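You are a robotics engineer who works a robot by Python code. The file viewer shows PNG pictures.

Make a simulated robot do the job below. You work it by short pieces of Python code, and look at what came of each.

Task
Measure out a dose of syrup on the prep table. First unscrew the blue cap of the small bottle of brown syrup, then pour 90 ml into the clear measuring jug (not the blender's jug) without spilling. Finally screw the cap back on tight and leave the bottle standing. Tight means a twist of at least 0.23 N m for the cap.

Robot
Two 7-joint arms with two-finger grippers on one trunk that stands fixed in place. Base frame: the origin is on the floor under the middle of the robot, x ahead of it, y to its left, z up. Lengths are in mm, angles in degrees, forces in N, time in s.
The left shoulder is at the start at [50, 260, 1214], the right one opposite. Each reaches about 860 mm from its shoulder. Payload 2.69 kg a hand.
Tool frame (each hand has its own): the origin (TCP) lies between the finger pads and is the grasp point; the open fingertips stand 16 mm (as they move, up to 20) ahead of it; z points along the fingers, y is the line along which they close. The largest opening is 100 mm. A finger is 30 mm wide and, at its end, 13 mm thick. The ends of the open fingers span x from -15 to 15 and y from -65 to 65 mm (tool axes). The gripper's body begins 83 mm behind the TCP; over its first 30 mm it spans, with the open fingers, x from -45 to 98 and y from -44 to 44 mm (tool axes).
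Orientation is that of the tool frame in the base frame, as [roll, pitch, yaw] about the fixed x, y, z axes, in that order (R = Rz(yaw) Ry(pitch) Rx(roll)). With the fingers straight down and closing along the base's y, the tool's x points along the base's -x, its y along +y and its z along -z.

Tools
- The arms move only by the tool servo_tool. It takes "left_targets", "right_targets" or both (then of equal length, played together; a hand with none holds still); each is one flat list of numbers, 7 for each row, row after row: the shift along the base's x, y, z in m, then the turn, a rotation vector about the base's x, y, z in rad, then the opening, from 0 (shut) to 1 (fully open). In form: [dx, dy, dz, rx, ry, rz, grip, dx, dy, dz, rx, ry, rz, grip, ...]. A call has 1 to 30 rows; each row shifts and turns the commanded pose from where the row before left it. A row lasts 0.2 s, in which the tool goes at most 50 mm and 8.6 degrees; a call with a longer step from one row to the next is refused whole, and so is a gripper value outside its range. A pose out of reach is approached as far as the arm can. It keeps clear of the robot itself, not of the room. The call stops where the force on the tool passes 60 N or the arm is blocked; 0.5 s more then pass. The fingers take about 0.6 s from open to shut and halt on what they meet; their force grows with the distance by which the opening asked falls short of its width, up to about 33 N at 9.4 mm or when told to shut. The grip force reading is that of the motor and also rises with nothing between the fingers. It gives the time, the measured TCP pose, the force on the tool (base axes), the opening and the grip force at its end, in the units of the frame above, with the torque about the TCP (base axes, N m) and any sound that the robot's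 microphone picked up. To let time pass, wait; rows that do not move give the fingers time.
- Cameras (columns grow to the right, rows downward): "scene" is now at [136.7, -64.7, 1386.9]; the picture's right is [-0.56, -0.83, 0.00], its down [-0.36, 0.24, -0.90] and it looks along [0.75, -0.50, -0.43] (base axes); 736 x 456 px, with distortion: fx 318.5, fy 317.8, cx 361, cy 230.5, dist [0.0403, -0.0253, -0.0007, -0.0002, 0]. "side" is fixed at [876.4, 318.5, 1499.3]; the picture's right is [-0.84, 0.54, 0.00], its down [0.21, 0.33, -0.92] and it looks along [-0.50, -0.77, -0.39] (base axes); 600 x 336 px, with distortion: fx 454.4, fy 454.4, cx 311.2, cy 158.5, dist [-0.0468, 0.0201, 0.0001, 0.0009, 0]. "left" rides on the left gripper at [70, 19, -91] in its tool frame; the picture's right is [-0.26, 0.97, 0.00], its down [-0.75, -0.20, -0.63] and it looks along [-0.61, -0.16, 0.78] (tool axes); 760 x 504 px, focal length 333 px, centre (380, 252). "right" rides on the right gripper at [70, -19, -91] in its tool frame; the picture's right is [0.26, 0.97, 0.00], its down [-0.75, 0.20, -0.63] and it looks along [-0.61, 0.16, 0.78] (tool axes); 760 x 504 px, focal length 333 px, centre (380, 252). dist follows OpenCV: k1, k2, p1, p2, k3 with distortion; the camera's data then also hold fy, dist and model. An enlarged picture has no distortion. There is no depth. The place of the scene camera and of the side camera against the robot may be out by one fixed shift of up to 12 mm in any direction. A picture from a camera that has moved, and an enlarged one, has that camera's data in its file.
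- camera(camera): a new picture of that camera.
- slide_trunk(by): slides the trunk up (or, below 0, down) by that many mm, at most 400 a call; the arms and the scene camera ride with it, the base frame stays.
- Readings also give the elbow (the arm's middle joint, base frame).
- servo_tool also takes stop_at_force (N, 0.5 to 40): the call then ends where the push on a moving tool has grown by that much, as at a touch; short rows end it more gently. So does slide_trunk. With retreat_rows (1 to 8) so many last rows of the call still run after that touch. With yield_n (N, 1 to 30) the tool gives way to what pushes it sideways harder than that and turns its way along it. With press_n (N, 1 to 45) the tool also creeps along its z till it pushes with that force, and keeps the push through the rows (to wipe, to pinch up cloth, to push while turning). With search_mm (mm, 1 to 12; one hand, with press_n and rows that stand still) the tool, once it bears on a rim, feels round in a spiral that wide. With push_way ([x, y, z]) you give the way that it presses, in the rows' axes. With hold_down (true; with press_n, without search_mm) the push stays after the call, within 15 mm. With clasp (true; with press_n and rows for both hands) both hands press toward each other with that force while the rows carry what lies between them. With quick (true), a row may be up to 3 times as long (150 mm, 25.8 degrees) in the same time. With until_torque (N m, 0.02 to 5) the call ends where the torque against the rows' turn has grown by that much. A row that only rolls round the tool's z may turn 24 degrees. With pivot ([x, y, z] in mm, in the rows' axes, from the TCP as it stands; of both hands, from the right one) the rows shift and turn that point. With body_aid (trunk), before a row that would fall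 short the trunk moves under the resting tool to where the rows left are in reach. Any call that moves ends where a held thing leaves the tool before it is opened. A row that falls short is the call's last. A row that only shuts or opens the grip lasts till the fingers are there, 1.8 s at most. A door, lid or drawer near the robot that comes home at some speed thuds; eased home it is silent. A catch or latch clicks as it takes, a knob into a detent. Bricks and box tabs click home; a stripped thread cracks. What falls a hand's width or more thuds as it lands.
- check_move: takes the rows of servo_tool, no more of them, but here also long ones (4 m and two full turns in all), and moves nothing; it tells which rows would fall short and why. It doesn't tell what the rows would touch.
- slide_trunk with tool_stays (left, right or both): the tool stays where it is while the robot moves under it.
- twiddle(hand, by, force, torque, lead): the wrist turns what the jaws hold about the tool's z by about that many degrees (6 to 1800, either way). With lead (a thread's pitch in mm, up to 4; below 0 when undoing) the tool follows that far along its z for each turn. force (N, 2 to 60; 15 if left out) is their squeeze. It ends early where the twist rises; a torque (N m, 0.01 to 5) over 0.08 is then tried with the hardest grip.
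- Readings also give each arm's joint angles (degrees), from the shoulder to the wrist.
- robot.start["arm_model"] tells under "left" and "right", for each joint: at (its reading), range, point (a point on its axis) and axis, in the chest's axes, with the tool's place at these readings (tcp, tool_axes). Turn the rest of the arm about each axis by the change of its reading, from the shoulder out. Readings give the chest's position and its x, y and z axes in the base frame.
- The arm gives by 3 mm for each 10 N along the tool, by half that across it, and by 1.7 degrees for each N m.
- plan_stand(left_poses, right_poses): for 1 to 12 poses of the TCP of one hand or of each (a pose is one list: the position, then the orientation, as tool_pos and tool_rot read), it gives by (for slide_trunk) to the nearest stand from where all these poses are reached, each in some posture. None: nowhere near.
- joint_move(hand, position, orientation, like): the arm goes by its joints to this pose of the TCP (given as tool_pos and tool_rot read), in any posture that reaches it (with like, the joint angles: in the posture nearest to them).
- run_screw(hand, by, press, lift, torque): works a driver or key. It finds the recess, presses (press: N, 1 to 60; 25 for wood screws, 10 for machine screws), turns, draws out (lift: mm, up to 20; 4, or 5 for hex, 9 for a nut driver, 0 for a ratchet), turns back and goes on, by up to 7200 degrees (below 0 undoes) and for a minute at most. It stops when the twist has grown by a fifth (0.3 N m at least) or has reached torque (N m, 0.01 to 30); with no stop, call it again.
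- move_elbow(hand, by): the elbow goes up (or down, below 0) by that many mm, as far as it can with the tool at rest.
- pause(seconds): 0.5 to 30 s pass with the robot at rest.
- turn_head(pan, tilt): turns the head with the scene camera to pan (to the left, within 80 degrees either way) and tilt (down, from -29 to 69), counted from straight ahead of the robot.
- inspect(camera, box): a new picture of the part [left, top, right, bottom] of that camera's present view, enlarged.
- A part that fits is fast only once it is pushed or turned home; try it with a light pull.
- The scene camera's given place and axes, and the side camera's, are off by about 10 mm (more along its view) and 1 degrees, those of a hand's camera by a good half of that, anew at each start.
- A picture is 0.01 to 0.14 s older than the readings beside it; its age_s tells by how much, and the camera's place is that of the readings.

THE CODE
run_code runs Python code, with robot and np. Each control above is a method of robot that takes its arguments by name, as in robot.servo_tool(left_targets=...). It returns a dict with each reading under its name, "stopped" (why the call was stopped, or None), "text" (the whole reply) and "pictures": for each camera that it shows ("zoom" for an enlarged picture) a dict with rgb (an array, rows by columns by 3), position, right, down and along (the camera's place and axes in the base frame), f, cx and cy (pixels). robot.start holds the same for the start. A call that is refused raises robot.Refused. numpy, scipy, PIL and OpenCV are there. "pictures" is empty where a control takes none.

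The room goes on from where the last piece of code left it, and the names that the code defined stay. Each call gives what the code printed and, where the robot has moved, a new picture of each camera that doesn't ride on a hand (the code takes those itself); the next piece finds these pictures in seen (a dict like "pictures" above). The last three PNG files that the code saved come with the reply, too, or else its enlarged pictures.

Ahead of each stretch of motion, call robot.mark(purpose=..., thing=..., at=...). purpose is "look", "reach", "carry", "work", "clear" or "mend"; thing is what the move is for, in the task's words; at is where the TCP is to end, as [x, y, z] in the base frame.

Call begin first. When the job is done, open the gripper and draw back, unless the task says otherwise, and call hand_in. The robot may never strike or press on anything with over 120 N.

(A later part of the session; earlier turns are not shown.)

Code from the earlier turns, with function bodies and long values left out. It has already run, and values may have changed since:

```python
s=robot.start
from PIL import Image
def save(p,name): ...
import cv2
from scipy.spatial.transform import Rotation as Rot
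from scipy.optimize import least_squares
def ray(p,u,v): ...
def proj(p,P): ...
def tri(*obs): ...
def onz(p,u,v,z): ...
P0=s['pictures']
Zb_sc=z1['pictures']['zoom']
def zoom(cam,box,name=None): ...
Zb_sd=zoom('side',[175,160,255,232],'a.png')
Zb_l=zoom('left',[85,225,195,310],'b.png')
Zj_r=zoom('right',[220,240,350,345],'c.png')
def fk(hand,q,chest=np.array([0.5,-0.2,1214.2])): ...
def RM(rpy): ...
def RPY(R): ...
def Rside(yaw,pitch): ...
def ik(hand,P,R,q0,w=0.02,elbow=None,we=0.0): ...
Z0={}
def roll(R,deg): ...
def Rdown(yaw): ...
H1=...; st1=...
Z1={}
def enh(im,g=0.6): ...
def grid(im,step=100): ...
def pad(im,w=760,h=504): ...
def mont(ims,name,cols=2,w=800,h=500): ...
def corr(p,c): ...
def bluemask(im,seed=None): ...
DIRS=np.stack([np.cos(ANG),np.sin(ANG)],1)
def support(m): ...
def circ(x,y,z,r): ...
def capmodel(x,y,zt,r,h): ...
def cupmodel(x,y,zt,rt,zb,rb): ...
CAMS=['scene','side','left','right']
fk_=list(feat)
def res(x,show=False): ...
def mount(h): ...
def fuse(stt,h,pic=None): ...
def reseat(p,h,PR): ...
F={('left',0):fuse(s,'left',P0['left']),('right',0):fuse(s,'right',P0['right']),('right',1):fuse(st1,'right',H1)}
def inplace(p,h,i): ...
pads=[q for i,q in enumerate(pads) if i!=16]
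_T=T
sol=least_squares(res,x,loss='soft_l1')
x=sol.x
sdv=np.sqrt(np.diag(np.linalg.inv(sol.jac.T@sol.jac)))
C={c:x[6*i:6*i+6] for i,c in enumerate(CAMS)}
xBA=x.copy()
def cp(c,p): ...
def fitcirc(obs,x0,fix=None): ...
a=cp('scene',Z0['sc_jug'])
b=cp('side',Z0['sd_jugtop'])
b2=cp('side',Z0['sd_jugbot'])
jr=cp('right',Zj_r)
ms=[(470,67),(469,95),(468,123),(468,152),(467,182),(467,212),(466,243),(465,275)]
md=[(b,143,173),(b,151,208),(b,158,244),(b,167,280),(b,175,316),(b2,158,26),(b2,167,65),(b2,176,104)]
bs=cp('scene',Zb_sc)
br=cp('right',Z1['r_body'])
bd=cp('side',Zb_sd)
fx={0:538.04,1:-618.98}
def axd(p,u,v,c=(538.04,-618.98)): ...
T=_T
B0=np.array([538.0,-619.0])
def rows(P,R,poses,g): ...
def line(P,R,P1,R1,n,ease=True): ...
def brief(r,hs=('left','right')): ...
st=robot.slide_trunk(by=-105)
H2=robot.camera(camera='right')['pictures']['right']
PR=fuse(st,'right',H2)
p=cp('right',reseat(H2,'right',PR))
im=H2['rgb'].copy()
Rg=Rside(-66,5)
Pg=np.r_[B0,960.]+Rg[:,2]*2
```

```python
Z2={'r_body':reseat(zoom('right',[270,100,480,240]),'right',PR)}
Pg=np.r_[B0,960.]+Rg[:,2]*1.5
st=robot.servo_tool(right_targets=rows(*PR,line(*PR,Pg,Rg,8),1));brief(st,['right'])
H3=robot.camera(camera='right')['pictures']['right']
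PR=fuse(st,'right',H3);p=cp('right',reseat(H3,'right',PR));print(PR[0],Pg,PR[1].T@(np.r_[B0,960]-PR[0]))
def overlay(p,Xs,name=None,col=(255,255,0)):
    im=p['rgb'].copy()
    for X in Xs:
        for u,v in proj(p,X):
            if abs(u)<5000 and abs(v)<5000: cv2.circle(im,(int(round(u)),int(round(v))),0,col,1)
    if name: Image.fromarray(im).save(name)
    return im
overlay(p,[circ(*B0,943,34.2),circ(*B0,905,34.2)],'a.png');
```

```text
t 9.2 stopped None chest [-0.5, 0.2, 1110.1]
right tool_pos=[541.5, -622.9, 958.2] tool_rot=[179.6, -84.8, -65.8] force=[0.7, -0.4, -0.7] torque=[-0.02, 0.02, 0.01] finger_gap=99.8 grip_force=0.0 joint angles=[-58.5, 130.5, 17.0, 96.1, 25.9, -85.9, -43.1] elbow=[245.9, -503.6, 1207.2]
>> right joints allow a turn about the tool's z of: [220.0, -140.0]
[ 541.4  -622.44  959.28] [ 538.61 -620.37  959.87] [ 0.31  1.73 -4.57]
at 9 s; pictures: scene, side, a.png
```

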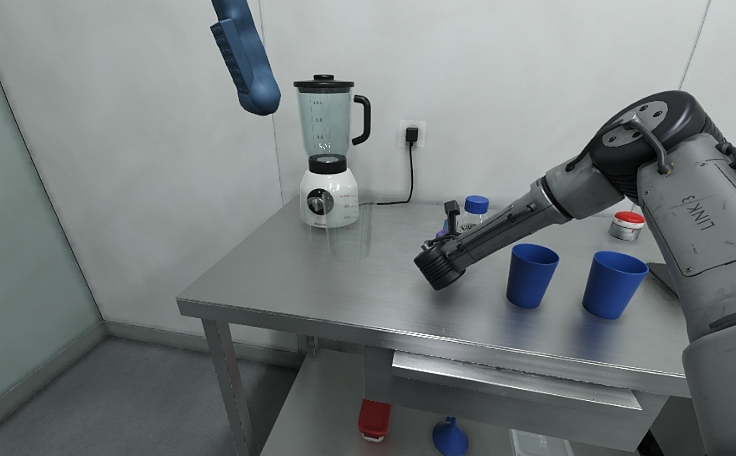

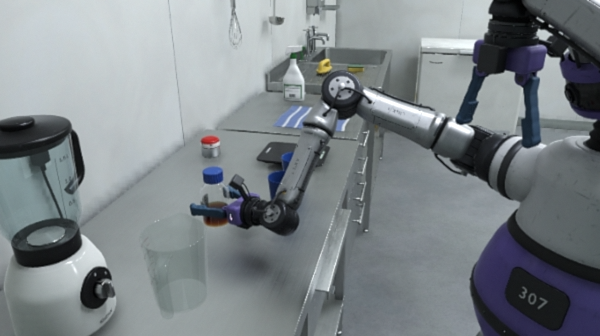

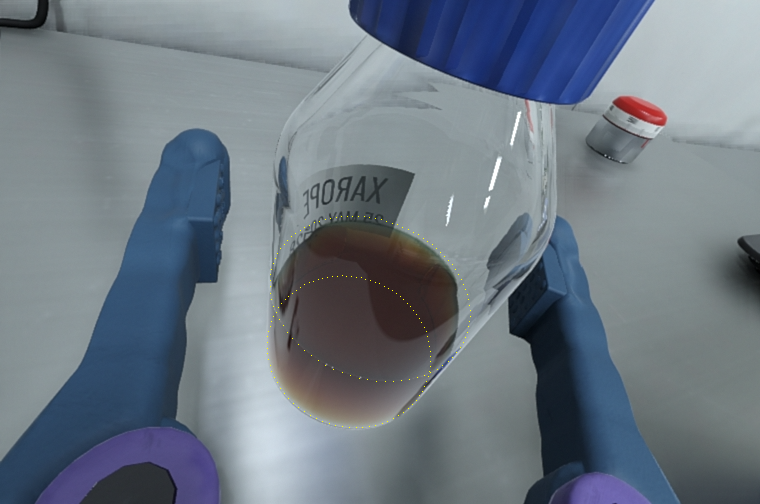

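```python
d=PR[1]@np.array([0,1.6,-1.5])/1000;d[2]=0
st=robot.servo_tool(right_targets=[*d,0,0,0,0.8, 0,0,0,0,0,0,0.72, 0,0,0,0,0,0,0.0]);brief(st,['right'])
H4=robot.camera(camera='right')['pictures']['right'];st4=st
PR=fuse(st,'right',H4);PRgrasp=PR;p=cp('right',reseat(H4,'right',PR));print(PR[0],PR[1].T@(np.r_[B0,960]-PR[0]))
overlay(p,[circ(*B0,943,34.2),circ(*B0,905,34.2),capmodel(*xBA[30:35])],'a.png');
PL=fuse(st,'left')
# candidate places for the cap work
qa=np.array(st['right_joint angles']);ql=np.array(st['left_joint angles']);dz=np.array([0,0,104.])
for P,yaw in [((470,-130,970),55),((450,-130,970),50),((450,-150,970),40),((430,-150,970),45),((470,-110,980),45),((480,-100,980),30),((480,-100,1000),20)]:
    P=np.array(P,float)
    q1,e=ik('right',P+dz,Rside(yaw,5),qa,w=0.002,elbow=np.array([250,-500,1330]),we=0.01)
    print(P,yaw,q1.round(0),round(e,1),(fk('right',q1)[2][3]-dz).round(0),(fk('right',q1)[2][5]-dz).round(0))
    for h in (70,130):
        q2,e=ik('left',P+dz+[0,0,h],Rdown(90),ql,w=0.002);print('   left',q2.round(0),round(e,1),(fk('left',q2)[2][3]-dz).round(0))
```

```text
t 10.5 stopped None chest [-0.5, 0.2, 1110.1]
right tool_pos=[539.1, -622.4, 959.6] tool_rot=[174.5, -85.1, -60.7] force=[0.1, -0.5, 0.0] torque=[-0.02, -0.01, 0.0] finger_gap=69.4 grip_force=32.4 joint angles=[-58.3, 130.4, 16.6, 96.8, 25.6, -86.5, -43.1] elbow=[245.1, -507.1, 1206.5]
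>> right joints allow a turn about the tool's z of: [220.0, -140.0]
[ 539.02 -621.69  959.88] [-0.12 -0.15 -2.87]
[ 470. -130.  970.] 55 [-57. 133.  23. 127. -75. -43. -14.] 0.0 [ 255. -496. 1220.] [ 353. -297.  988.]
   left [ 114.  -14. -100.   58.  -62.   90.  -21.] 0.0 [ 340.  163. 1237.]
   left [119. -15. -97.  51. -59.  97. -24.] 0.0 [ 326.  153. 1259.]
[ 450. -130.  970.] 50 [-57. 133.  21. 133. -64. -48. -26.] 0.0 [ 253. -497. 1221.] [ 319. -286.  988.]
   left [ 116.  -12. -101.   63.  -60.   88.  -17.] 0.0 [ 338.  170. 1247.]
   left [121. -14. -97.  57. -57.  95. -20.] 0.0 [ 324.  162. 1269.]
[ 450. -150.  970.] 40 [-56. 133.  20. 138. -52. -56. -36.] 0.0 [ 253. -497. 1222.] [ 294. -281.  988.]
   left [ 115.  -16. -100.   58.  -60.   89.  -18.] 0.0 [ 333.  149. 1241.]
   left [120. -18. -97.  51. -58.  96. -21.] 0.0 [ 318.  139. 1262.]
[ 430. -150.  970.] 45 [-53. 133.  15. 139. -60. -54. -31.] 0.0 [ 244. -500. 1230.] [ 286. -294.  988.]
   left [ 117.  -15. -101.   63.  -58.   87.  -15.] 0.0 [ 330.  155. 1251.]
   left [122. -16. -97.  57. -56.  94. -18.] 0.0 [ 316.  148. 1272.]
[ 470. -110.  980.] 45 [-61. 135.  31. 133. -49. -48. -37.] 0.0 [ 268. -488. 1210.] [ 326. -254.  998.]
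   left [ 116.  -10. -100.   62.  -61.   90.  -20.] 0.0 [ 342.  184. 1247.]
   left [120. -12. -97.  55. -58.  97. -24.] 0.0 [ 328.  174. 1268.]
[ 480. -100.  980.] 30 [-66. 144.  37. 136. -26. -68. -49.] 0.0 [ 307. -445. 1207.] [ 303. -202.  998.]
   left [ 115.   -9. -100.   62.  -62.   90.  -22.] 0.0 [ 345.  190. 1244.]
   left [119. -11. -97.  54. -59.  97. -25.] 0.0 [ 331.  180. 1266.]
[ 480. -100. 1000.] 20 [-66. 147.  44. 138. -12. -79. -54.] 3.0 [ 316. -428. 1213.] [ 289. -173. 1020.]
   left [117.  -9. -99.  60. -61.  92. -23.] 0.0 [ 340.  188. 1252.]
   left [121. -12. -96.  51. -59. 100. -26.] 0.0 [ 326.  174. 1272.]
at 11 s; pictures: scene, side, a.png
```

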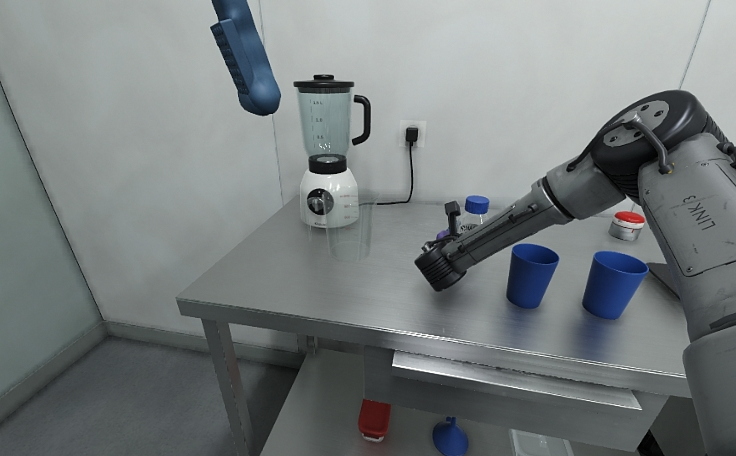

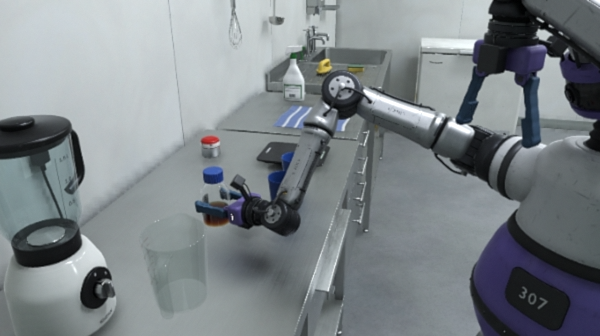

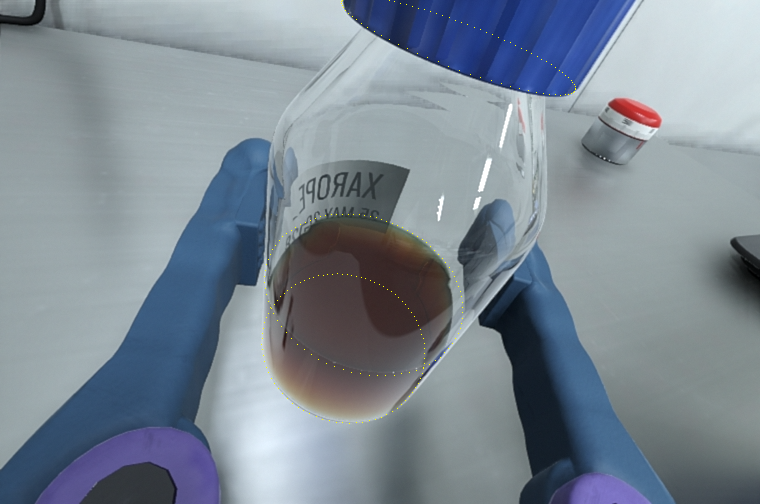

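```python
from scipy.interpolate import CubicSpline
def Rz(a): return Rot.from_euler('z',a,degrees=True).as_matrix()
def sm(t): t=np.clip(t,0,1);return t*t*(3-2*t)
# bottle frame in the right tool frame (origin: middle of the base)
Rtb=PRgrasp[1].T.copy();Ptb=PRgrasp[1].T@(np.r_[B0,900.]-PRgrasp[0])
Pst=np.array([465,-135,970.]);Rst=Rz(116)@PRgrasp[1]
def carry(t):
    P=PRgrasp[0]+(Pst-PRgrasp[0])*sm((t-0.04)/0.96);u=sm((t-0.04)/0.96)
    P=P+np.array([35*np.sin(np.pi*u),0,35*sm(t/0.17)*(1-sm((t-0.55)/0.45))])
    return P,Rz(116*u)@PRgrasp[1]
n=26
rp=[carry(i/n) for i in range(1,n+1)]
capS_=Pst+Rst@(Ptb+Rtb@[0,0,142.7]);print(capS_)
lp=line(*PL,np.r_[capS_[:2],1108.],Rdown(60),n)
lg=[1-0.3*sm(i/n) for i in range(1,n+1)]
kw=dict(right_targets=rows(*PR,rp,0),left_targets=rows(*PL,lp,lg))
c=robot.check_move(**kw);print(c['text'])
if c['text'].startswith('every row'):
    robot.mark(purpose='carry',thing='small bottle of brown syrup',at=[465,-135,970])
    st=robot.servo_tool(**kw);brief(st)
    H5=robot.camera(camera='right')['pictures']['right'];L5=robot.camera(camera='left')['pictures']['left'];st5=st
    mont([H5['rgb'],L5['rgb']],'a.png')
```

```text
[ 463.03 -137.1  1052.82]
every row is in reach
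t 12.7 stopped stopped in row 9 (right hand): the held thing left the tool; the commanded pose is now the measured one chest [-0.6, 0.1, 1109.8]
left tool_pos=[340.8, -68.0, 1241.6] tool_rot=[179.9, 0.0, -166.3] force=[-0.5, -0.1, -0.9] torque=[0.0, -0.01, -0.02] finger_gap=93.0 grip_force=0.0 joint angles=[136.0, -1.8, -85.4, 70.7, -46.1, 105.7, -85.5] elbow=[278.0, 227.1, 1349.2]
right tool_pos=[541.6, -526.4, 996.6] tool_rot=[176.3, -85.4, -39.8] force=[0.5, -0.1, -0.2] torque=[0.01, 0.01, 0.02] finger_gap=0.0 grip_force=31.1 joint angles=[-45.2, 128.5, 11.0, 115.9, 10.5, -82.7, -44.2] elbow=[212.1, -514.2, 1242.4]
>> left joints allow a turn about the tool's z of: [90.0, -290.0]
>> right joints allow a turn about the tool's z of: [240.0, -140.0]
>> stopped in row 9 (right hand): the held thing left the tool; the commanded pose is now the measured one
at 13 s; pictures: scene, side, a.png
```

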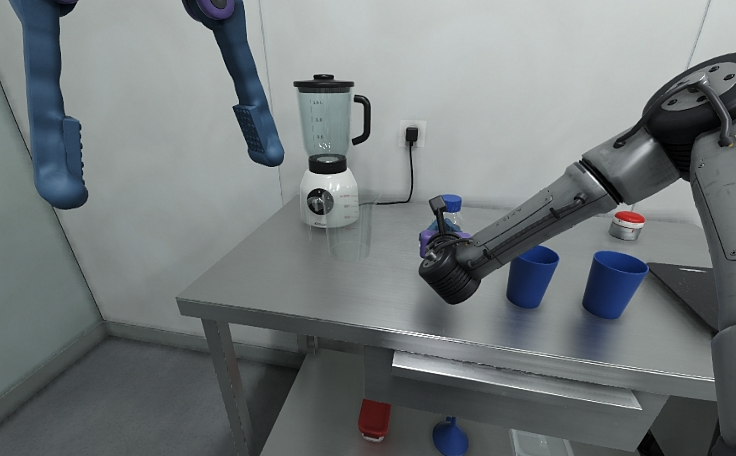

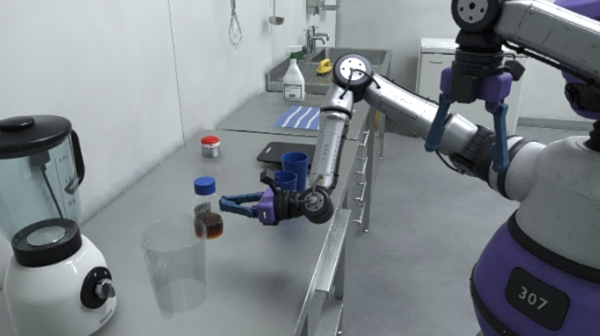

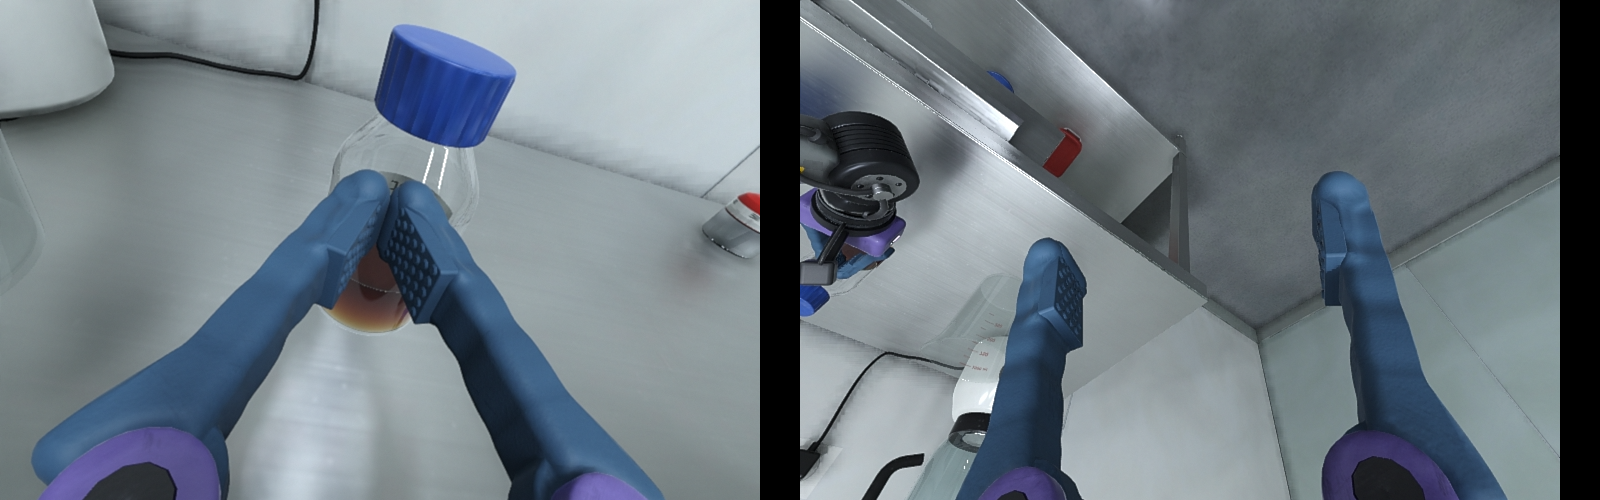

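```python
PR=fuse(st,'right',H5);PL=fuse(st,'left',L5)
def hz(h,box,PRh): return cp(h,reseat(zoom(h,box),h,PRh))
a1=hz('right',[345,15,555,155],PR);a2=cp('side',zoom('side',[150,170,270,242]));a3=hz('right',[270,160,530,340],PR)
vs=[(a1,support(bluemask(a1['rgb'])),6),(a2,support(bluemask(a2['rgb'],(277,55))),2)]
r=least_squares(lambda v:np.concatenate([((proj(p,capmodel(*v,*xBA[33:35]))@DIRS.T).max(0)-S)/w for p,S,w in vs]),[590,-580,1042.7],loss='soft_l1');print(r.x,np.abs(r.fun).max())
B1=r.x[:2].copy()
mont([overlay(a1,[capmodel(*r.x,*xBA[33:35])]),overlay(a2,[capmodel(*r.x,*xBA[33:35]),circ(*B1,943,34.2)]),a3['rgb'],zoom('side',[410,60,540,180])['rgb']],'a.png')
# pad corners in the tool frame
def intool(p,PRh,u,v,xx):
    o,d=ray(p,u,v);o=PRh[1].T@(o-PRh[0]);d=PRh[1].T@d;return o+d*(xx-o[0])/d[0]
p5=cp('right',reseat(H5,'right',PR));p4=cp('right',reseat(H4,'right',PRgrasp))
print('shut',intool(p5,PR,341,257,10.5),intool(p5,PR,377,199,10.5),intool(p5,PR,440,273,10.5),intool(p5,PR,405,204,10.5))
print('69',intool(p4,PRgrasp,256,226,10.5),intool(p4,PRgrasp,256,285,-10.5),intool(p4,PRgrasp,479,322,-10.5))
print(PR[1].T@(np.r_[B1,PR[0][2]]-PR[0]))
for i in range(9): print(i+1,rp[i][0],rp[i][1].T@(np.r_[B1,rp[i][0][2]]-rp[i][0]))
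```

```text
[ 574.43 -576.51 1042.24] 0.7225568213975642
shut [ 10.5  -13.18 -25.24] [10.5  -4.78  4.64] [ 10.5   11.5  -23.88] [10.5   4.22  5.53]
69 [ 10.5  -33.74 -20.29] [-10.5  -33.44 -19.31] [-10.5   33.41 -18.29]
[ 4.61 13.73 57.77]
1 [ 539.02 -621.69  964.44] [ -1.92 -50.61 -27.02]
2 [ 539.18 -619.59  974.93] [ -1.73 -49.84 -24.73]
3 [ 539.65 -613.16  986.54] [ -1.16 -47.26 -17.83]
4 [ 540.41 -602.78  994.38] [ -0.27 -42.4   -7.03]
5 [ 541.39 -588.83  995.56] [  0.85 -34.59   6.77]
6 [ 542.52 -571.67  995.92] [  2.11 -23.1   22.45]
7 [ 543.66 -551.69  996.33] [ 3.38 -7.32 38.7 ]
8 [ 544.63 -529.27  996.8 ] [ 4.54 13.08 54.11]
9 [ 545.22 -504.77  997.31] [ 5.47 38.11 67.22]
at 13 s; pictures: a.png
```

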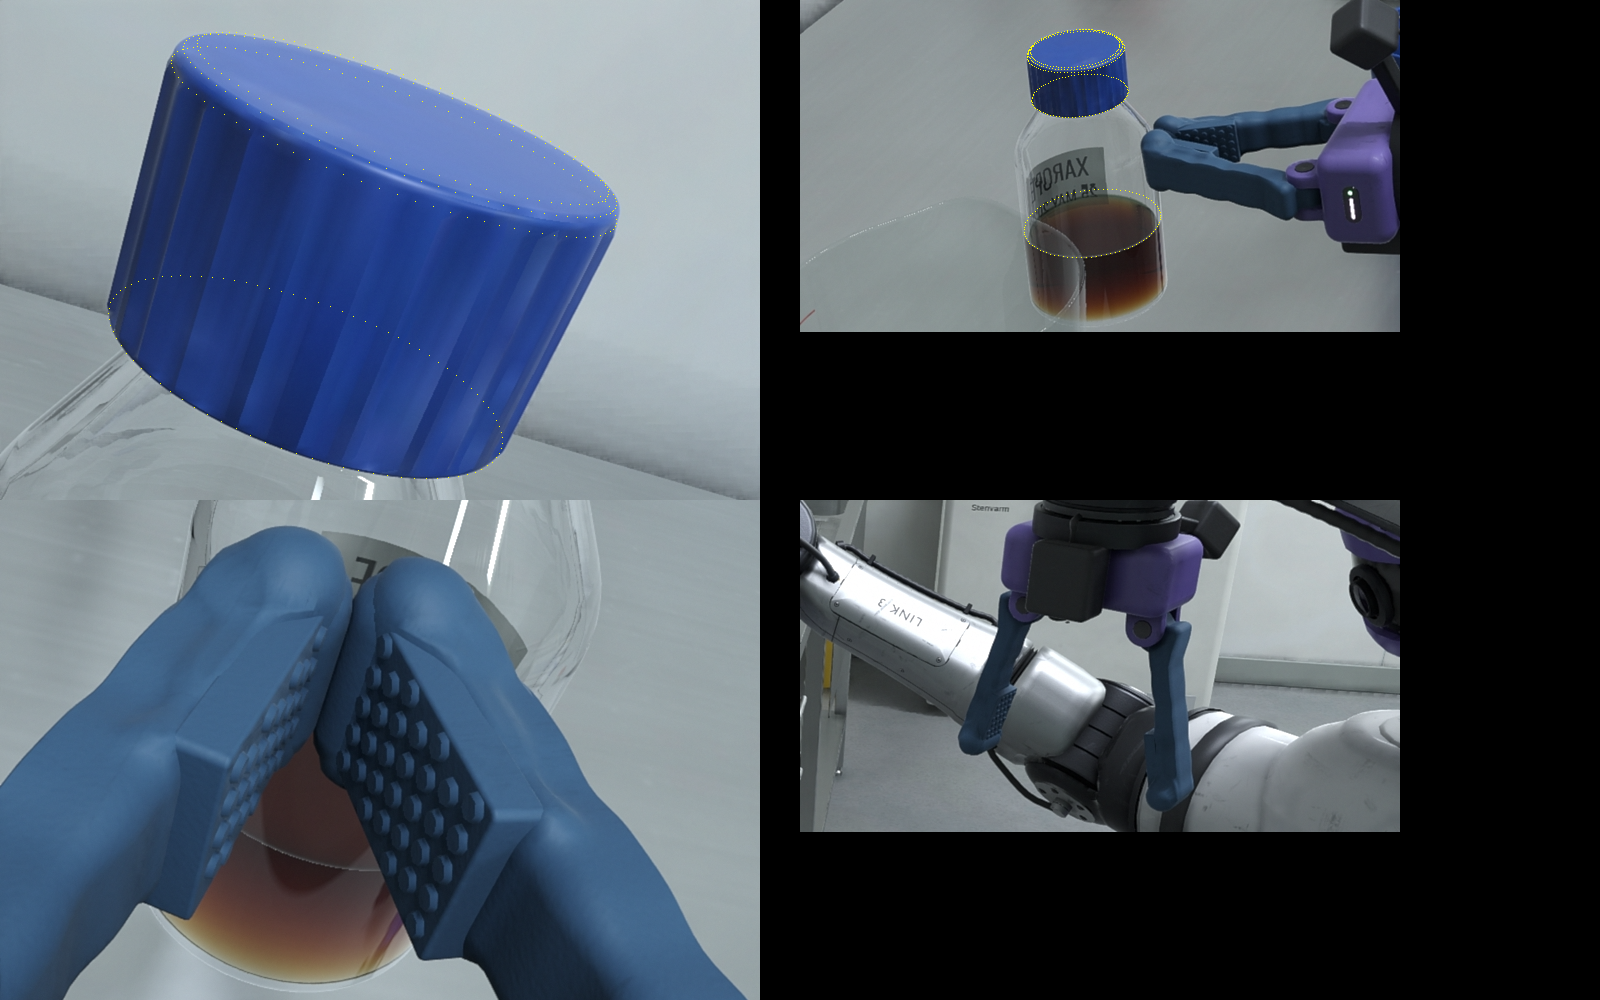

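```python
def oncyl(p,u,v,c,r,far=True):
    o,d=ray(p,u,v);oc=o[:2]-c;A=d[:2]@d[:2];B=oc@d[:2];D=B*B-A*(oc@oc-r*r);t=(-B+(1 if far else -1)*np.sqrt(D))/A;X=o+t*d
    return np.degrees(np.arctan2(X[1]-c[1],X[0]-c[0])),X[2]
print(oncyl(bd,268,154,B0,35),oncyl(a2,306,147,B1,35))
yaw0=np.degrees(np.arctan2(PR[1][1,2],PR[1][0,2]));rel0=Rz(-yaw0)[:2,:2]@(B1-PR[0][:2]);print(yaw0,rel0)
n=9;rp=[]
for i in range(1,n+1):
    t=i/n;yw=yaw0+(-76-yaw0)*sm(t)
    rel=np.array([rel0[0]+(-5-rel0[0])*sm(t),rel0[1]*(1-sm(t/0.5))])
    rp.append((np.r_[B1-Rz(yw)[:2,:2]@rel,PR[0][2]+(960-PR[0][2])*sm(t)],Rside(yw,4.6-1.6*sm(t))))
rr=[0,0,0,0,0,0,1.]+rows(*PR,rp,1)
c=robot.check_move(right_targets=rr);print(c['text'])
if c['text'].startswith('every row'):
    robot.mark(purpose='mend',thing='small bottle of brown syrup',at=[float(v) for v in rp[-1][0].round()])
    st=robot.servo_tool(right_targets=rr);brief(st,['right'])
    H6=robot.camera(camera='right')['pictures']['right']
    PR=fuse(st,'right',H6);p=cp('right',reseat(H6,'right',PR));print(PR[0],rp[-1][0],PR[1].T@(np.r_[B1,960]-PR[0]))
    overlay(p,[circ(*B1,943,34.2),circ(*B1,905,34.2),capmodel(*B1,*xBA[32:35])],'a.png');
```

```text
(np.float64(-81.71674122871977), np.float64(966.1345708584565)) (np.float64(-125.95132572781623), np.float64(967.559531296582))
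-43.679914432898705 [ 57.96 -13.71]
every row is in reach
t 16.0 stopped None chest [-0.7, -0.8, 1109.6]
right tool_pos=[576.3, -581.3, 960.4] tool_rot=[-176.4, -87.0, -79.8] force=[0.7, 0.2, 0.3] torque=[-0.01, 0.02, 0.0] finger_gap=99.6 grip_force=0.0 joint angles=[-66.5, 146.2, 19.4, 83.5, 44.8, -90.9, -41.1] elbow=[310.2, -438.6, 1202.3]
>> right joints allow a turn about the tool's z of: [210.0, -130.0]
[ 576.03 -580.91  960.19] [ 575.64 -581.36  960.  ] [-0.43  0.51 -4.64]
at 16 s; pictures: scene, side, a.png
```

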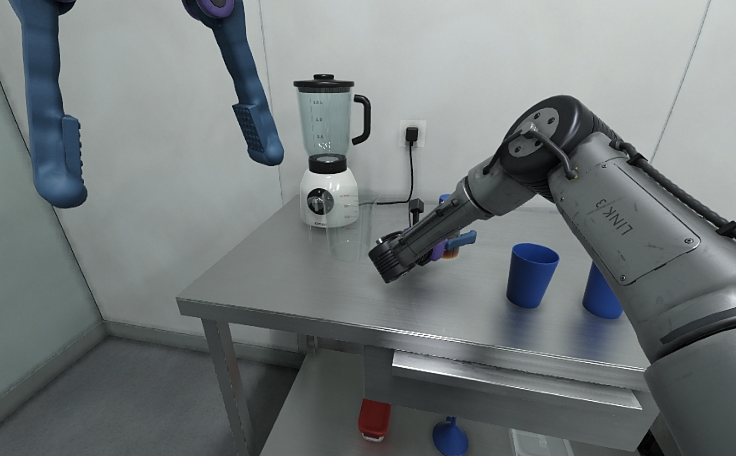

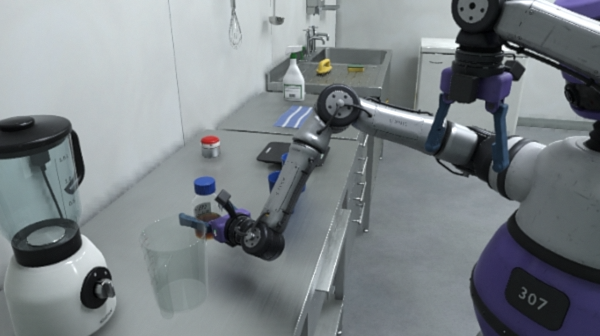

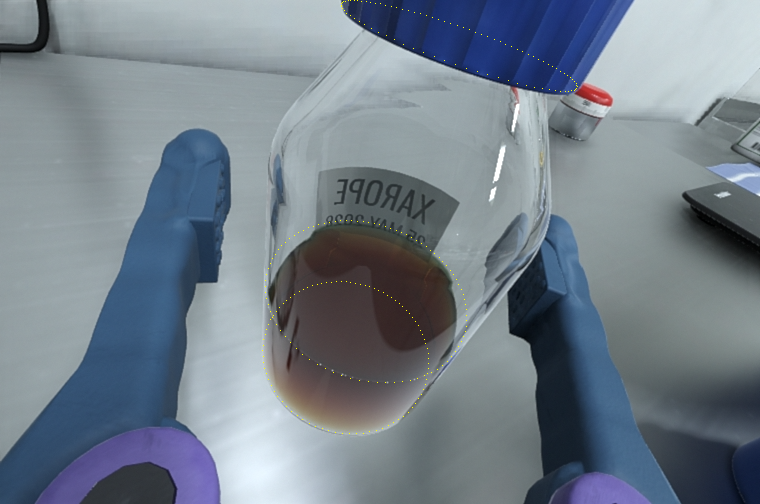

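```python
def capedge(im):
    m=bluemask(im);v,u=np.nonzero(m)
    return [int(np.nonzero(m[:,c])[0].max()) for c in (380,450,520,560)],int(m.sum())
print('open',capedge(H6['rgb']))
PRopen=PR
st=robot.servo_tool(right_targets=[0,0,0,0,0,0,0.73, 0,0,0,0,0,0,0.0]);brief(st,['right'])
H7=robot.camera(camera='right')['pictures']['right'];print(capedge(H7['rgb']));PRgrasp=fuse(st,'right',H7)
st=robot.servo_tool(right_targets=[0,0,0.0025,0,0,0,0.0]*2);brief(st,['right'])
H8=robot.camera(camera='right')['pictures']['right'];print(capedge(H8['rgb']))
if abs(capedge(H8['rgb'])[0][1]-capedge(H7['rgb'])[0][1])<5:
    st=robot.pause(seconds=1.5);brief(st,['right'])
H9=robot.camera(camera='right')['pictures']['right'];print(capedge(H9['rgb']))
mont([H7['rgb'],H8['rgb'],H9['rgb'],np.clip(128+2*(H9['rgb'].astype(int)-H8['rgb']),0,255).astype(np.uint8)],'a.png')
```

```text
Traceback (most recent call last):
  File "code22", line 5, in <module>
    print('open',capedge(H6['rgb']))
                 ~~~~~~~^^^^^^^^^^^
  File "code22", line 4, in capedge
    return [int(np.nonzero(m[:,c])[0].max()) for c in (380,450,520,560)],int(m.sum())
                ~~~~~~~~~~~~~~~~~~~~~~~~~^^
ValueError: zero-size array to reduction operation maximum which has no identity
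at 16 s; pictures: none, as the robot has not moved
```

```python
def capedge(im):
    f=im[:170].astype(float);b=np.clip(((f[...,2]-f[...,1])/(f[...,2]+f[...,1]+1)-0.08)/0.15,0,1)
    return [round(float(b[:,c-5:c+5].sum(0).mean()),1) for c in (380,450,520,560)]
print('open',capedge(H6['rgb']))
PRopen=PR
st=robot.servo_tool(right_targets=[0,0,0,0,0,0,0.73, 0,0,0,0,0,0,0.0]);brief(st,['right'])
H7=robot.camera(camera='right')['pictures']['right'];print(capedge(H7['rgb']));PRgrasp=fuse(st,'right',H7)
st=robot.servo_tool(right_targets=[0,0,0.0025,0,0,0,0.0]*2);brief(st,['right'])
H8=robot.camera(camera='right')['pictures']['right'];print(capedge(H8['rgb']))
if abs(capedge(H8['rgb'])[1]-capedge(H7['rgb'])[1])<5:
    st=robot.pause(seconds=1.5);brief(st,['right'])
H9=robot.camera(camera='right')['pictures']['right'];print(capedge(H9['rgb']))
mont([H7['rgb'],H8['rgb'],H9['rgb'],np.clip(128+2*(H9['rgb'].astype(int)-H8['rgb']),0,255).astype(np.uint8)],'a.png')
```

```text
open [36.7, 66.7, 87.9, 94.4]
t 17.5 stopped None chest [-0.7, -0.8, 1109.6]
right tool_pos=[576.1, -581.3, 960.5] tool_rot=[-176.2, -87.1, -79.9] force=[0.0, 0.1, -0.6] torque=[-0.02, -0.04, 0.02] finger_gap=70.7 grip_force=33.0 joint angles=[-66.5, 146.2, 19.4, 83.5, 44.7, -90.9, -41.2] elbow=[310.2, -438.6, 1202.3]
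>> right joints allow a turn about the tool's z of: [210.0, -130.0]
[38.9, 68.0, 88.3, 93.2]
t 18.4 stopped None chest [0.4, -0.5, 1109.4]
right tool_pos=[577.4, -581.6, 964.1] tool_rot=[-177.3, -87.0, -78.9] force=[0.4, -0.1, -4.3] torque=[0.0, -0.01, 0.02] finger_gap=70.7 grip_force=32.7 joint angles=[-66.8, 144.4, 21.8, 83.8, 42.7, -92.2, -42.7] elbow=[308.6, -444.7, 1199.9]
>> right joints allow a turn about the tool's z of: [210.0, -130.0]
[38.9, 68.0, 88.3, 93.1]
t 19.9 stopped None chest [0.3, -0.6, 1109.3]
right tool_pos=[577.6, -581.8, 964.4] tool_rot=[-176.5, -87.0, -79.6] force=[-0.8, -0.1, -4.5] torque=[-0.03, 0.03, 0.0] finger_gap=70.7 grip_force=33.1 joint angles=[-66.7, 144.4, 21.8, 83.8, 42.7, -92.2, -42.7] elbow=[308.6, -444.7, 1199.9]
[38.9, 68.0, 88.3, 93.1]
at 20 s; pictures: scene, side, a.png
```

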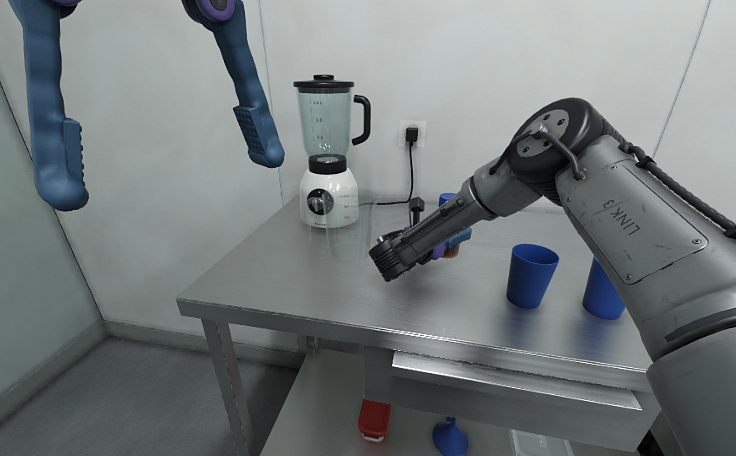

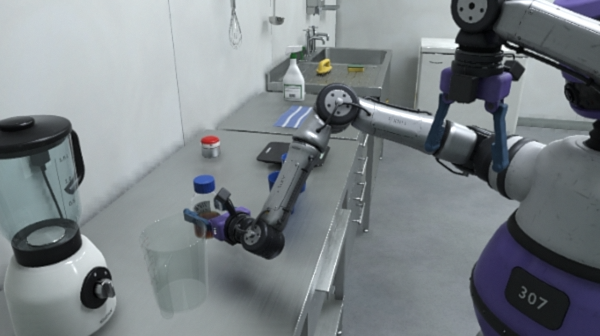

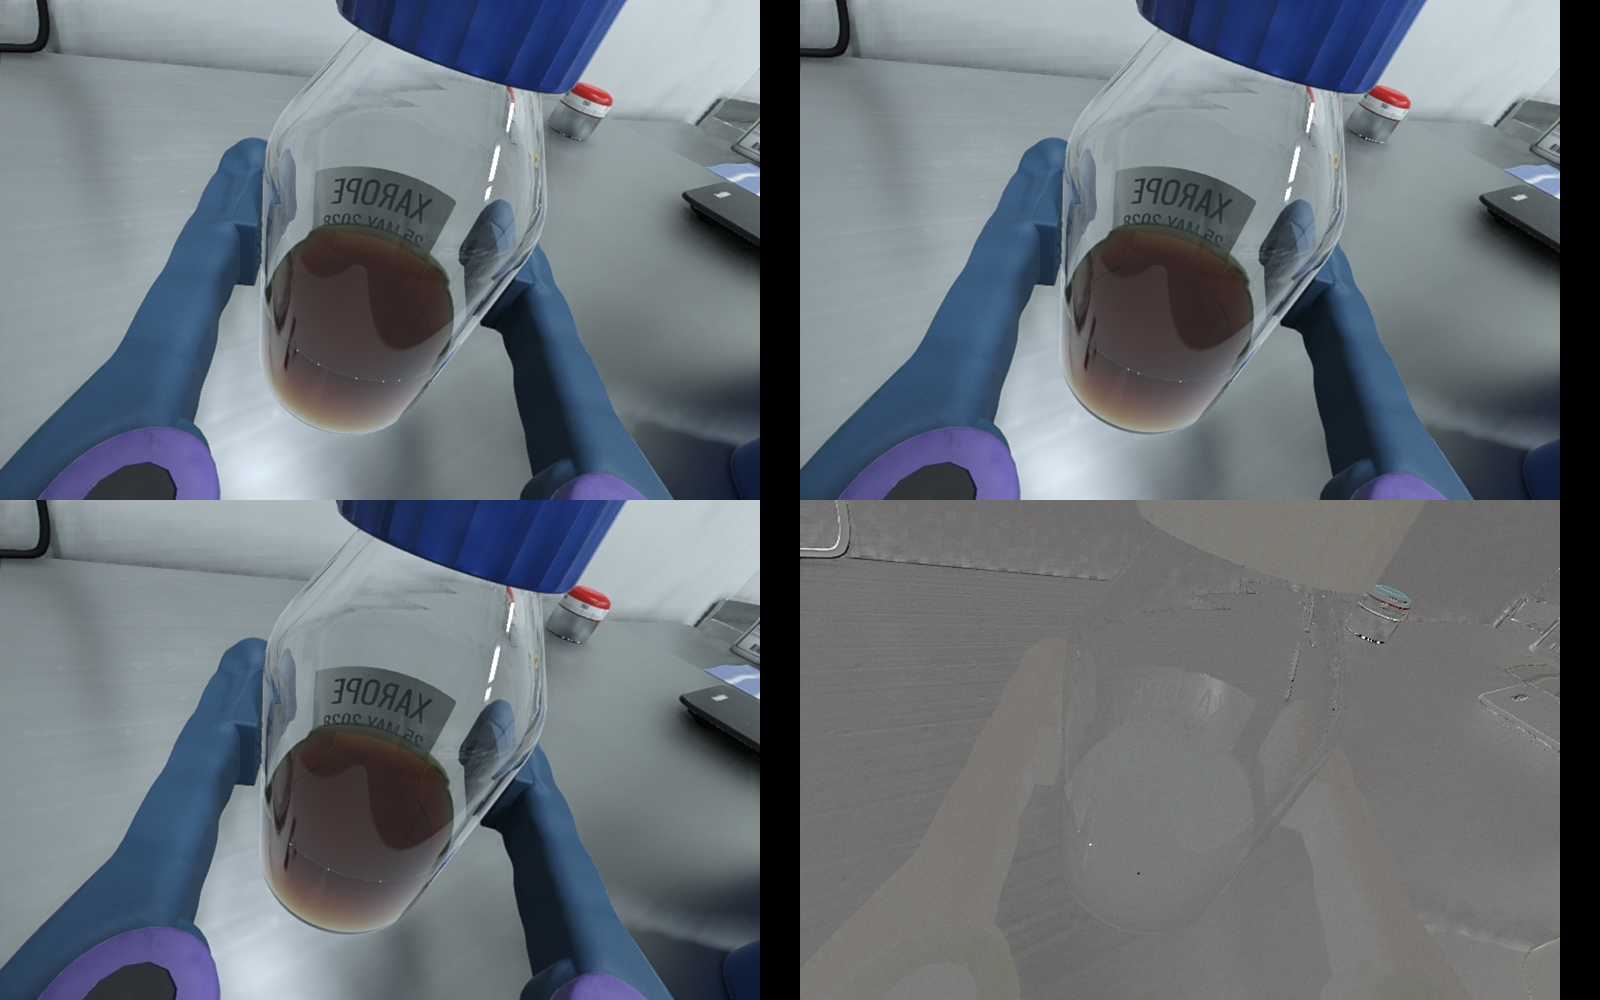

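```python
PR=fuse(st,'right',H9);PL=fuse(st,'left',robot.camera(camera='left')['pictures']['left'])
Rtb=PRgrasp[1].T.copy();Ptb=PRgrasp[1].T@(np.r_[B1,900.]-PRgrasp[0]);Ptb[1]-=0.8
Rst=Rz(126)@PRgrasp[1];Pst=np.array([468,-132,975.])
Pm=np.array([535,-335,978.]);Rm=Rz(72)@PRgrasp[1]
capS_=Pst+Rst@(Ptb+Rtb@[0,0,142.7]);print(capS_)
n=17
rp=line(*PR,Pm,Rm,n);rp=[(np.r_[p[:2],PR[0][2]+(978-PR[0][2])*sm((i+1)/5)],r) for i,(p,r) in enumerate(rp)]
Lend=(np.r_[capS_[:2],1110.],Rdown(60))
Lm=line(*PL,*Lend,2)[0]
kw=dict(right_targets=rows(*PR,rp,0),left_targets=rows(*PL,line(*PL,*Lm,n),[0.93-0.11*sm(i/n) for i in range(1,n+1)]))
c=robot.check_move(**kw);print(c['text'])
if c['text'].startswith('every row'):
    robot.mark(purpose='carry',thing='small bottle of brown syrup',at=[468,-132,975])
    st=robot.servo_tool(**kw);brief(st)
    H=robot.camera(camera='right')['pictures']['right'];e=capedge(H['rgb']);print(e)
    if st['stopped'] is None and np.abs(np.array(e)-[38.9,68,88.3,93.1]).max()<2:
        n=15
        kw=dict(right_targets=rows(Pm,Rm,line(Pm,Rm,Pst,Rst,n),0),left_targets=rows(*Lm,line(*Lm,*Lend,n),[0.82-0.12*sm(i/n) for i in range(1,n+1)]))
        c=robot.check_move(**kw);print(c['text'])
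        if c['text'].startswith('every row'):
            st=robot.servo_tool(**kw);brief(st)
    H=robot.camera(camera='right')['pictures']['right'];Lp=robot.camera(camera='left')['pictures']['left'];print(capedge(H['rgb']))
    mont([H['rgb'],Lp['rgb']],'a.png')
```

```text
[ 464.81 -135.4  1057.32]
every row is in reach
t 23.6 stopped None chest [-0.4, 0.5, 1108.8]
left tool_pos=[403.2, -100.8, 1176.5] tool_rot=[180.0, 0.0, -143.2] force=[1.1, 0.6, 0.0] torque=[0.0, -0.05, -0.01] finger_gap=84.2 grip_force=0.2 joint angles=[130.6, -8.0, -94.5, 63.3, -49.3, 99.0, -70.3] elbow=[297.2, 196.3, 1316.7]
right tool_pos=[535.7, -337.1, 977.7] tool_rot=[-176.1, -87.0, -7.9] force=[0.5, 0.3, -4.1] torque=[0.03, -0.03, -0.03] finger_gap=70.7 grip_force=32.1 joint angles=[-50.0, 133.3, 12.2, 130.0, -19.8, -76.5, -37.4] elbow=[237.8, -498.5, 1243.8]
>> left joints allow a turn about the tool's z of: [110.0, -270.0]
>> right joints allow a turn about the tool's z of: [230.0, -140.0]
[39.4, 68.3, 88.5, 92.7]
every row is in reach
t 26.8 stopped None chest [-0.1, 0.7, 1108.4]
left tool_pos=[463.8, -135.3, 1108.9] tool_rot=[179.7, 0.3, -120.2] force=[-0.4, -0.3, -0.5] torque=[-0.01, 0.0, 0.01] finger_gap=71.1 grip_force=0.1 joint angles=[123.2, -17.7, -102.9, 47.8, -51.5, 95.6, -56.5] elbow=[308.8, 139.8, 1274.6]
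right tool_pos=[467.2, -132.6, 974.2] tool_rot=[-175.6, -87.0, 45.6] force=[0.6, 0.6, -3.0] torque=[0.02, -0.02, 0.01] finger_gap=70.7 grip_force=32.5 joint angles=[-55.8, 136.5, 19.8, 129.9, -66.0, -51.0, -20.6] elbow=[265.1, -482.4, 1230.8]
>> left joints allow a turn about the tool's z of: [120.0, -120.0]
>> right joints allow a turn about the tool's z of: [200.0, -150.0]
[39.3, 68.3, 88.3, 92.3]
at 27 s; pictures: scene, side, a.png
```

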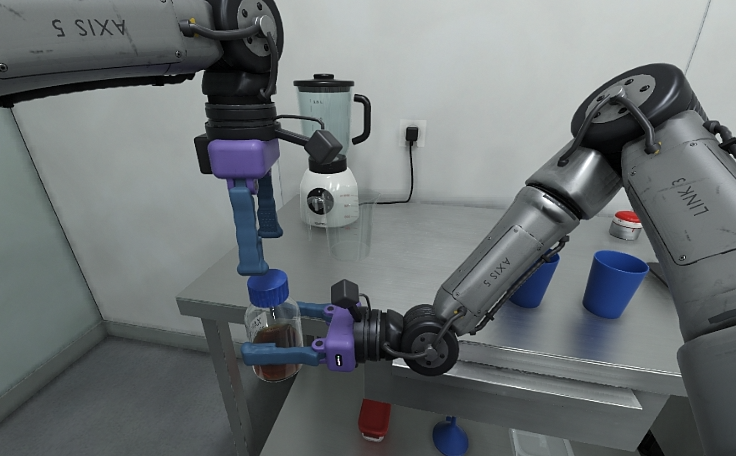

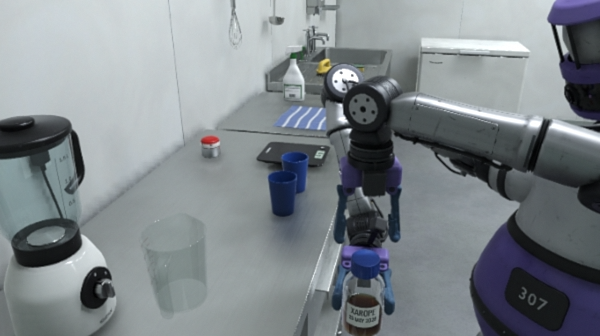

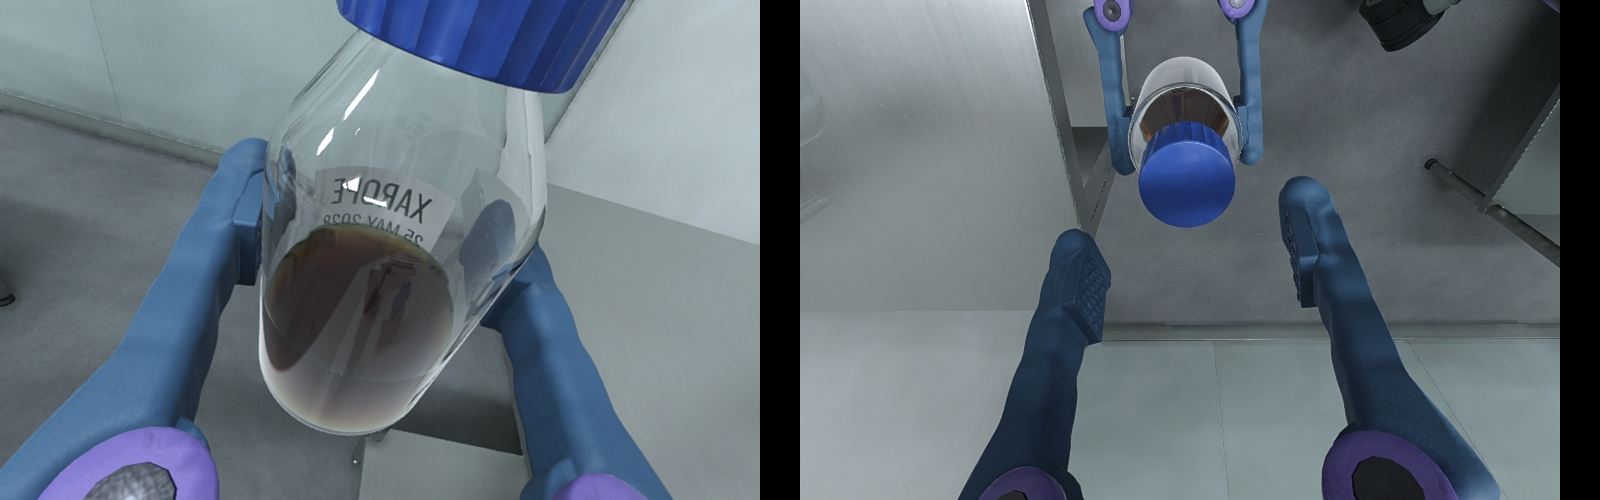

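```python
PR=fuse(st,'right',H);PL=fuse(st,'left',Lp)
def zoom_at(cam,X,w,PRh=None):
    p=robot.camera(camera=cam)['pictures'][cam]
    if PRh is not None: p=reseat(p,cam,PRh)
    u,v=proj(cp(cam,p),X)[0];Hh,W=p['rgb'].shape[:2];h=w*Hh/W
    u=np.clip(u,w/2,W-w/2);v=np.clip(v,h/2,Hh-h/2)
    z=zoom(cam,[u-w/2,v-h/2,u+w/2,v+h/2])
    if PRh is not None: z=reseat(z,cam,PRh)
    return cp(cam,z)
def bpt(PR,v): return PR[0]+(PR[1]@(Ptb[:,None]+Rtb@np.atleast_2d(v).T)).T
ct=bpt(PR,[0,0,142.7])[0];print('pred',ct,'axis',PR[1]@Rtb[:,2],'left',PL[0],PL[1][:,2])
V=[zoom_at('scene',ct-[0,0,10],122),zoom_at('side',ct-[0,0,10],100),zoom_at('left',ct-[0,0,10],200,PL)]
vs=[(p,support(bluemask(p['rgb'],tuple(proj(p,ct)[0].astype(int)))),w) for p,w in zip(V,(4,3,6))]
r=least_squares(lambda v:np.concatenate([((proj(p,capmodel(*v,*xBA[33:35]))@DIRS.T).max(0)-S)/w for p,S,w in vs]),ct,loss='cauchy');print(r.x,r.fun.round(1))
print('in left tool',PL[1].T@(r.x-PL[0]))
r2=least_squares(lambda v:np.concatenate([((proj(p,capmodel(*v,*xBA[33:35]))@DIRS.T).max(0)-S)/w for p,S,w in vs[2:]]),ct,loss='cauchy');print('left only',r2.x)
CT=r.x
mont([overlay(p,[capmodel(*r.x,*xBA[33:35])]) for p in V],'a.png')
```

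```text
pred [ 463.83 -135.05 1056.63] axis [0. 0. 1.] left [ 464.98 -135.15 1109.65] [-0.    0.01 -1.  ]
[ 463.68 -135.5  1057.03] [  0.1   0.1   0.1   0.   -0.3  -0.4  -0.   -0.1  -0.1  -0.1  -0.3  -6.8 -14.6 -25.5 -36.1 -42.9 -45.2 -41.9 -32.1 -25.1 -14.3  -1.3   0.1   0.2
 -17.2 -22.7 -27.7 -30.  -29.6 -25.9 -18.  -15.  -21.7 -24.7 -26.8 -26.4 -24.8 -21.7 -23.  -21.9 -18.8 -13.4  -8.5  -8.5 -13.9 -17.  -18.1 -16.9
   0.1   0.2   0.1  -0.   -0.1  -0.1  -0.   -0.2  -0.2  -0.1  -0.1  -0.    0.   -0.4  -0.2  -0.1  -0.1  -0.2   0.   -0.1  -0.2   0.1  -0.   -0.3]
in left tool [ 1.23  0.69 52.62]
left only [ 463.58 -135.69 1057.41]
at 27 s; pictures: a.png
```

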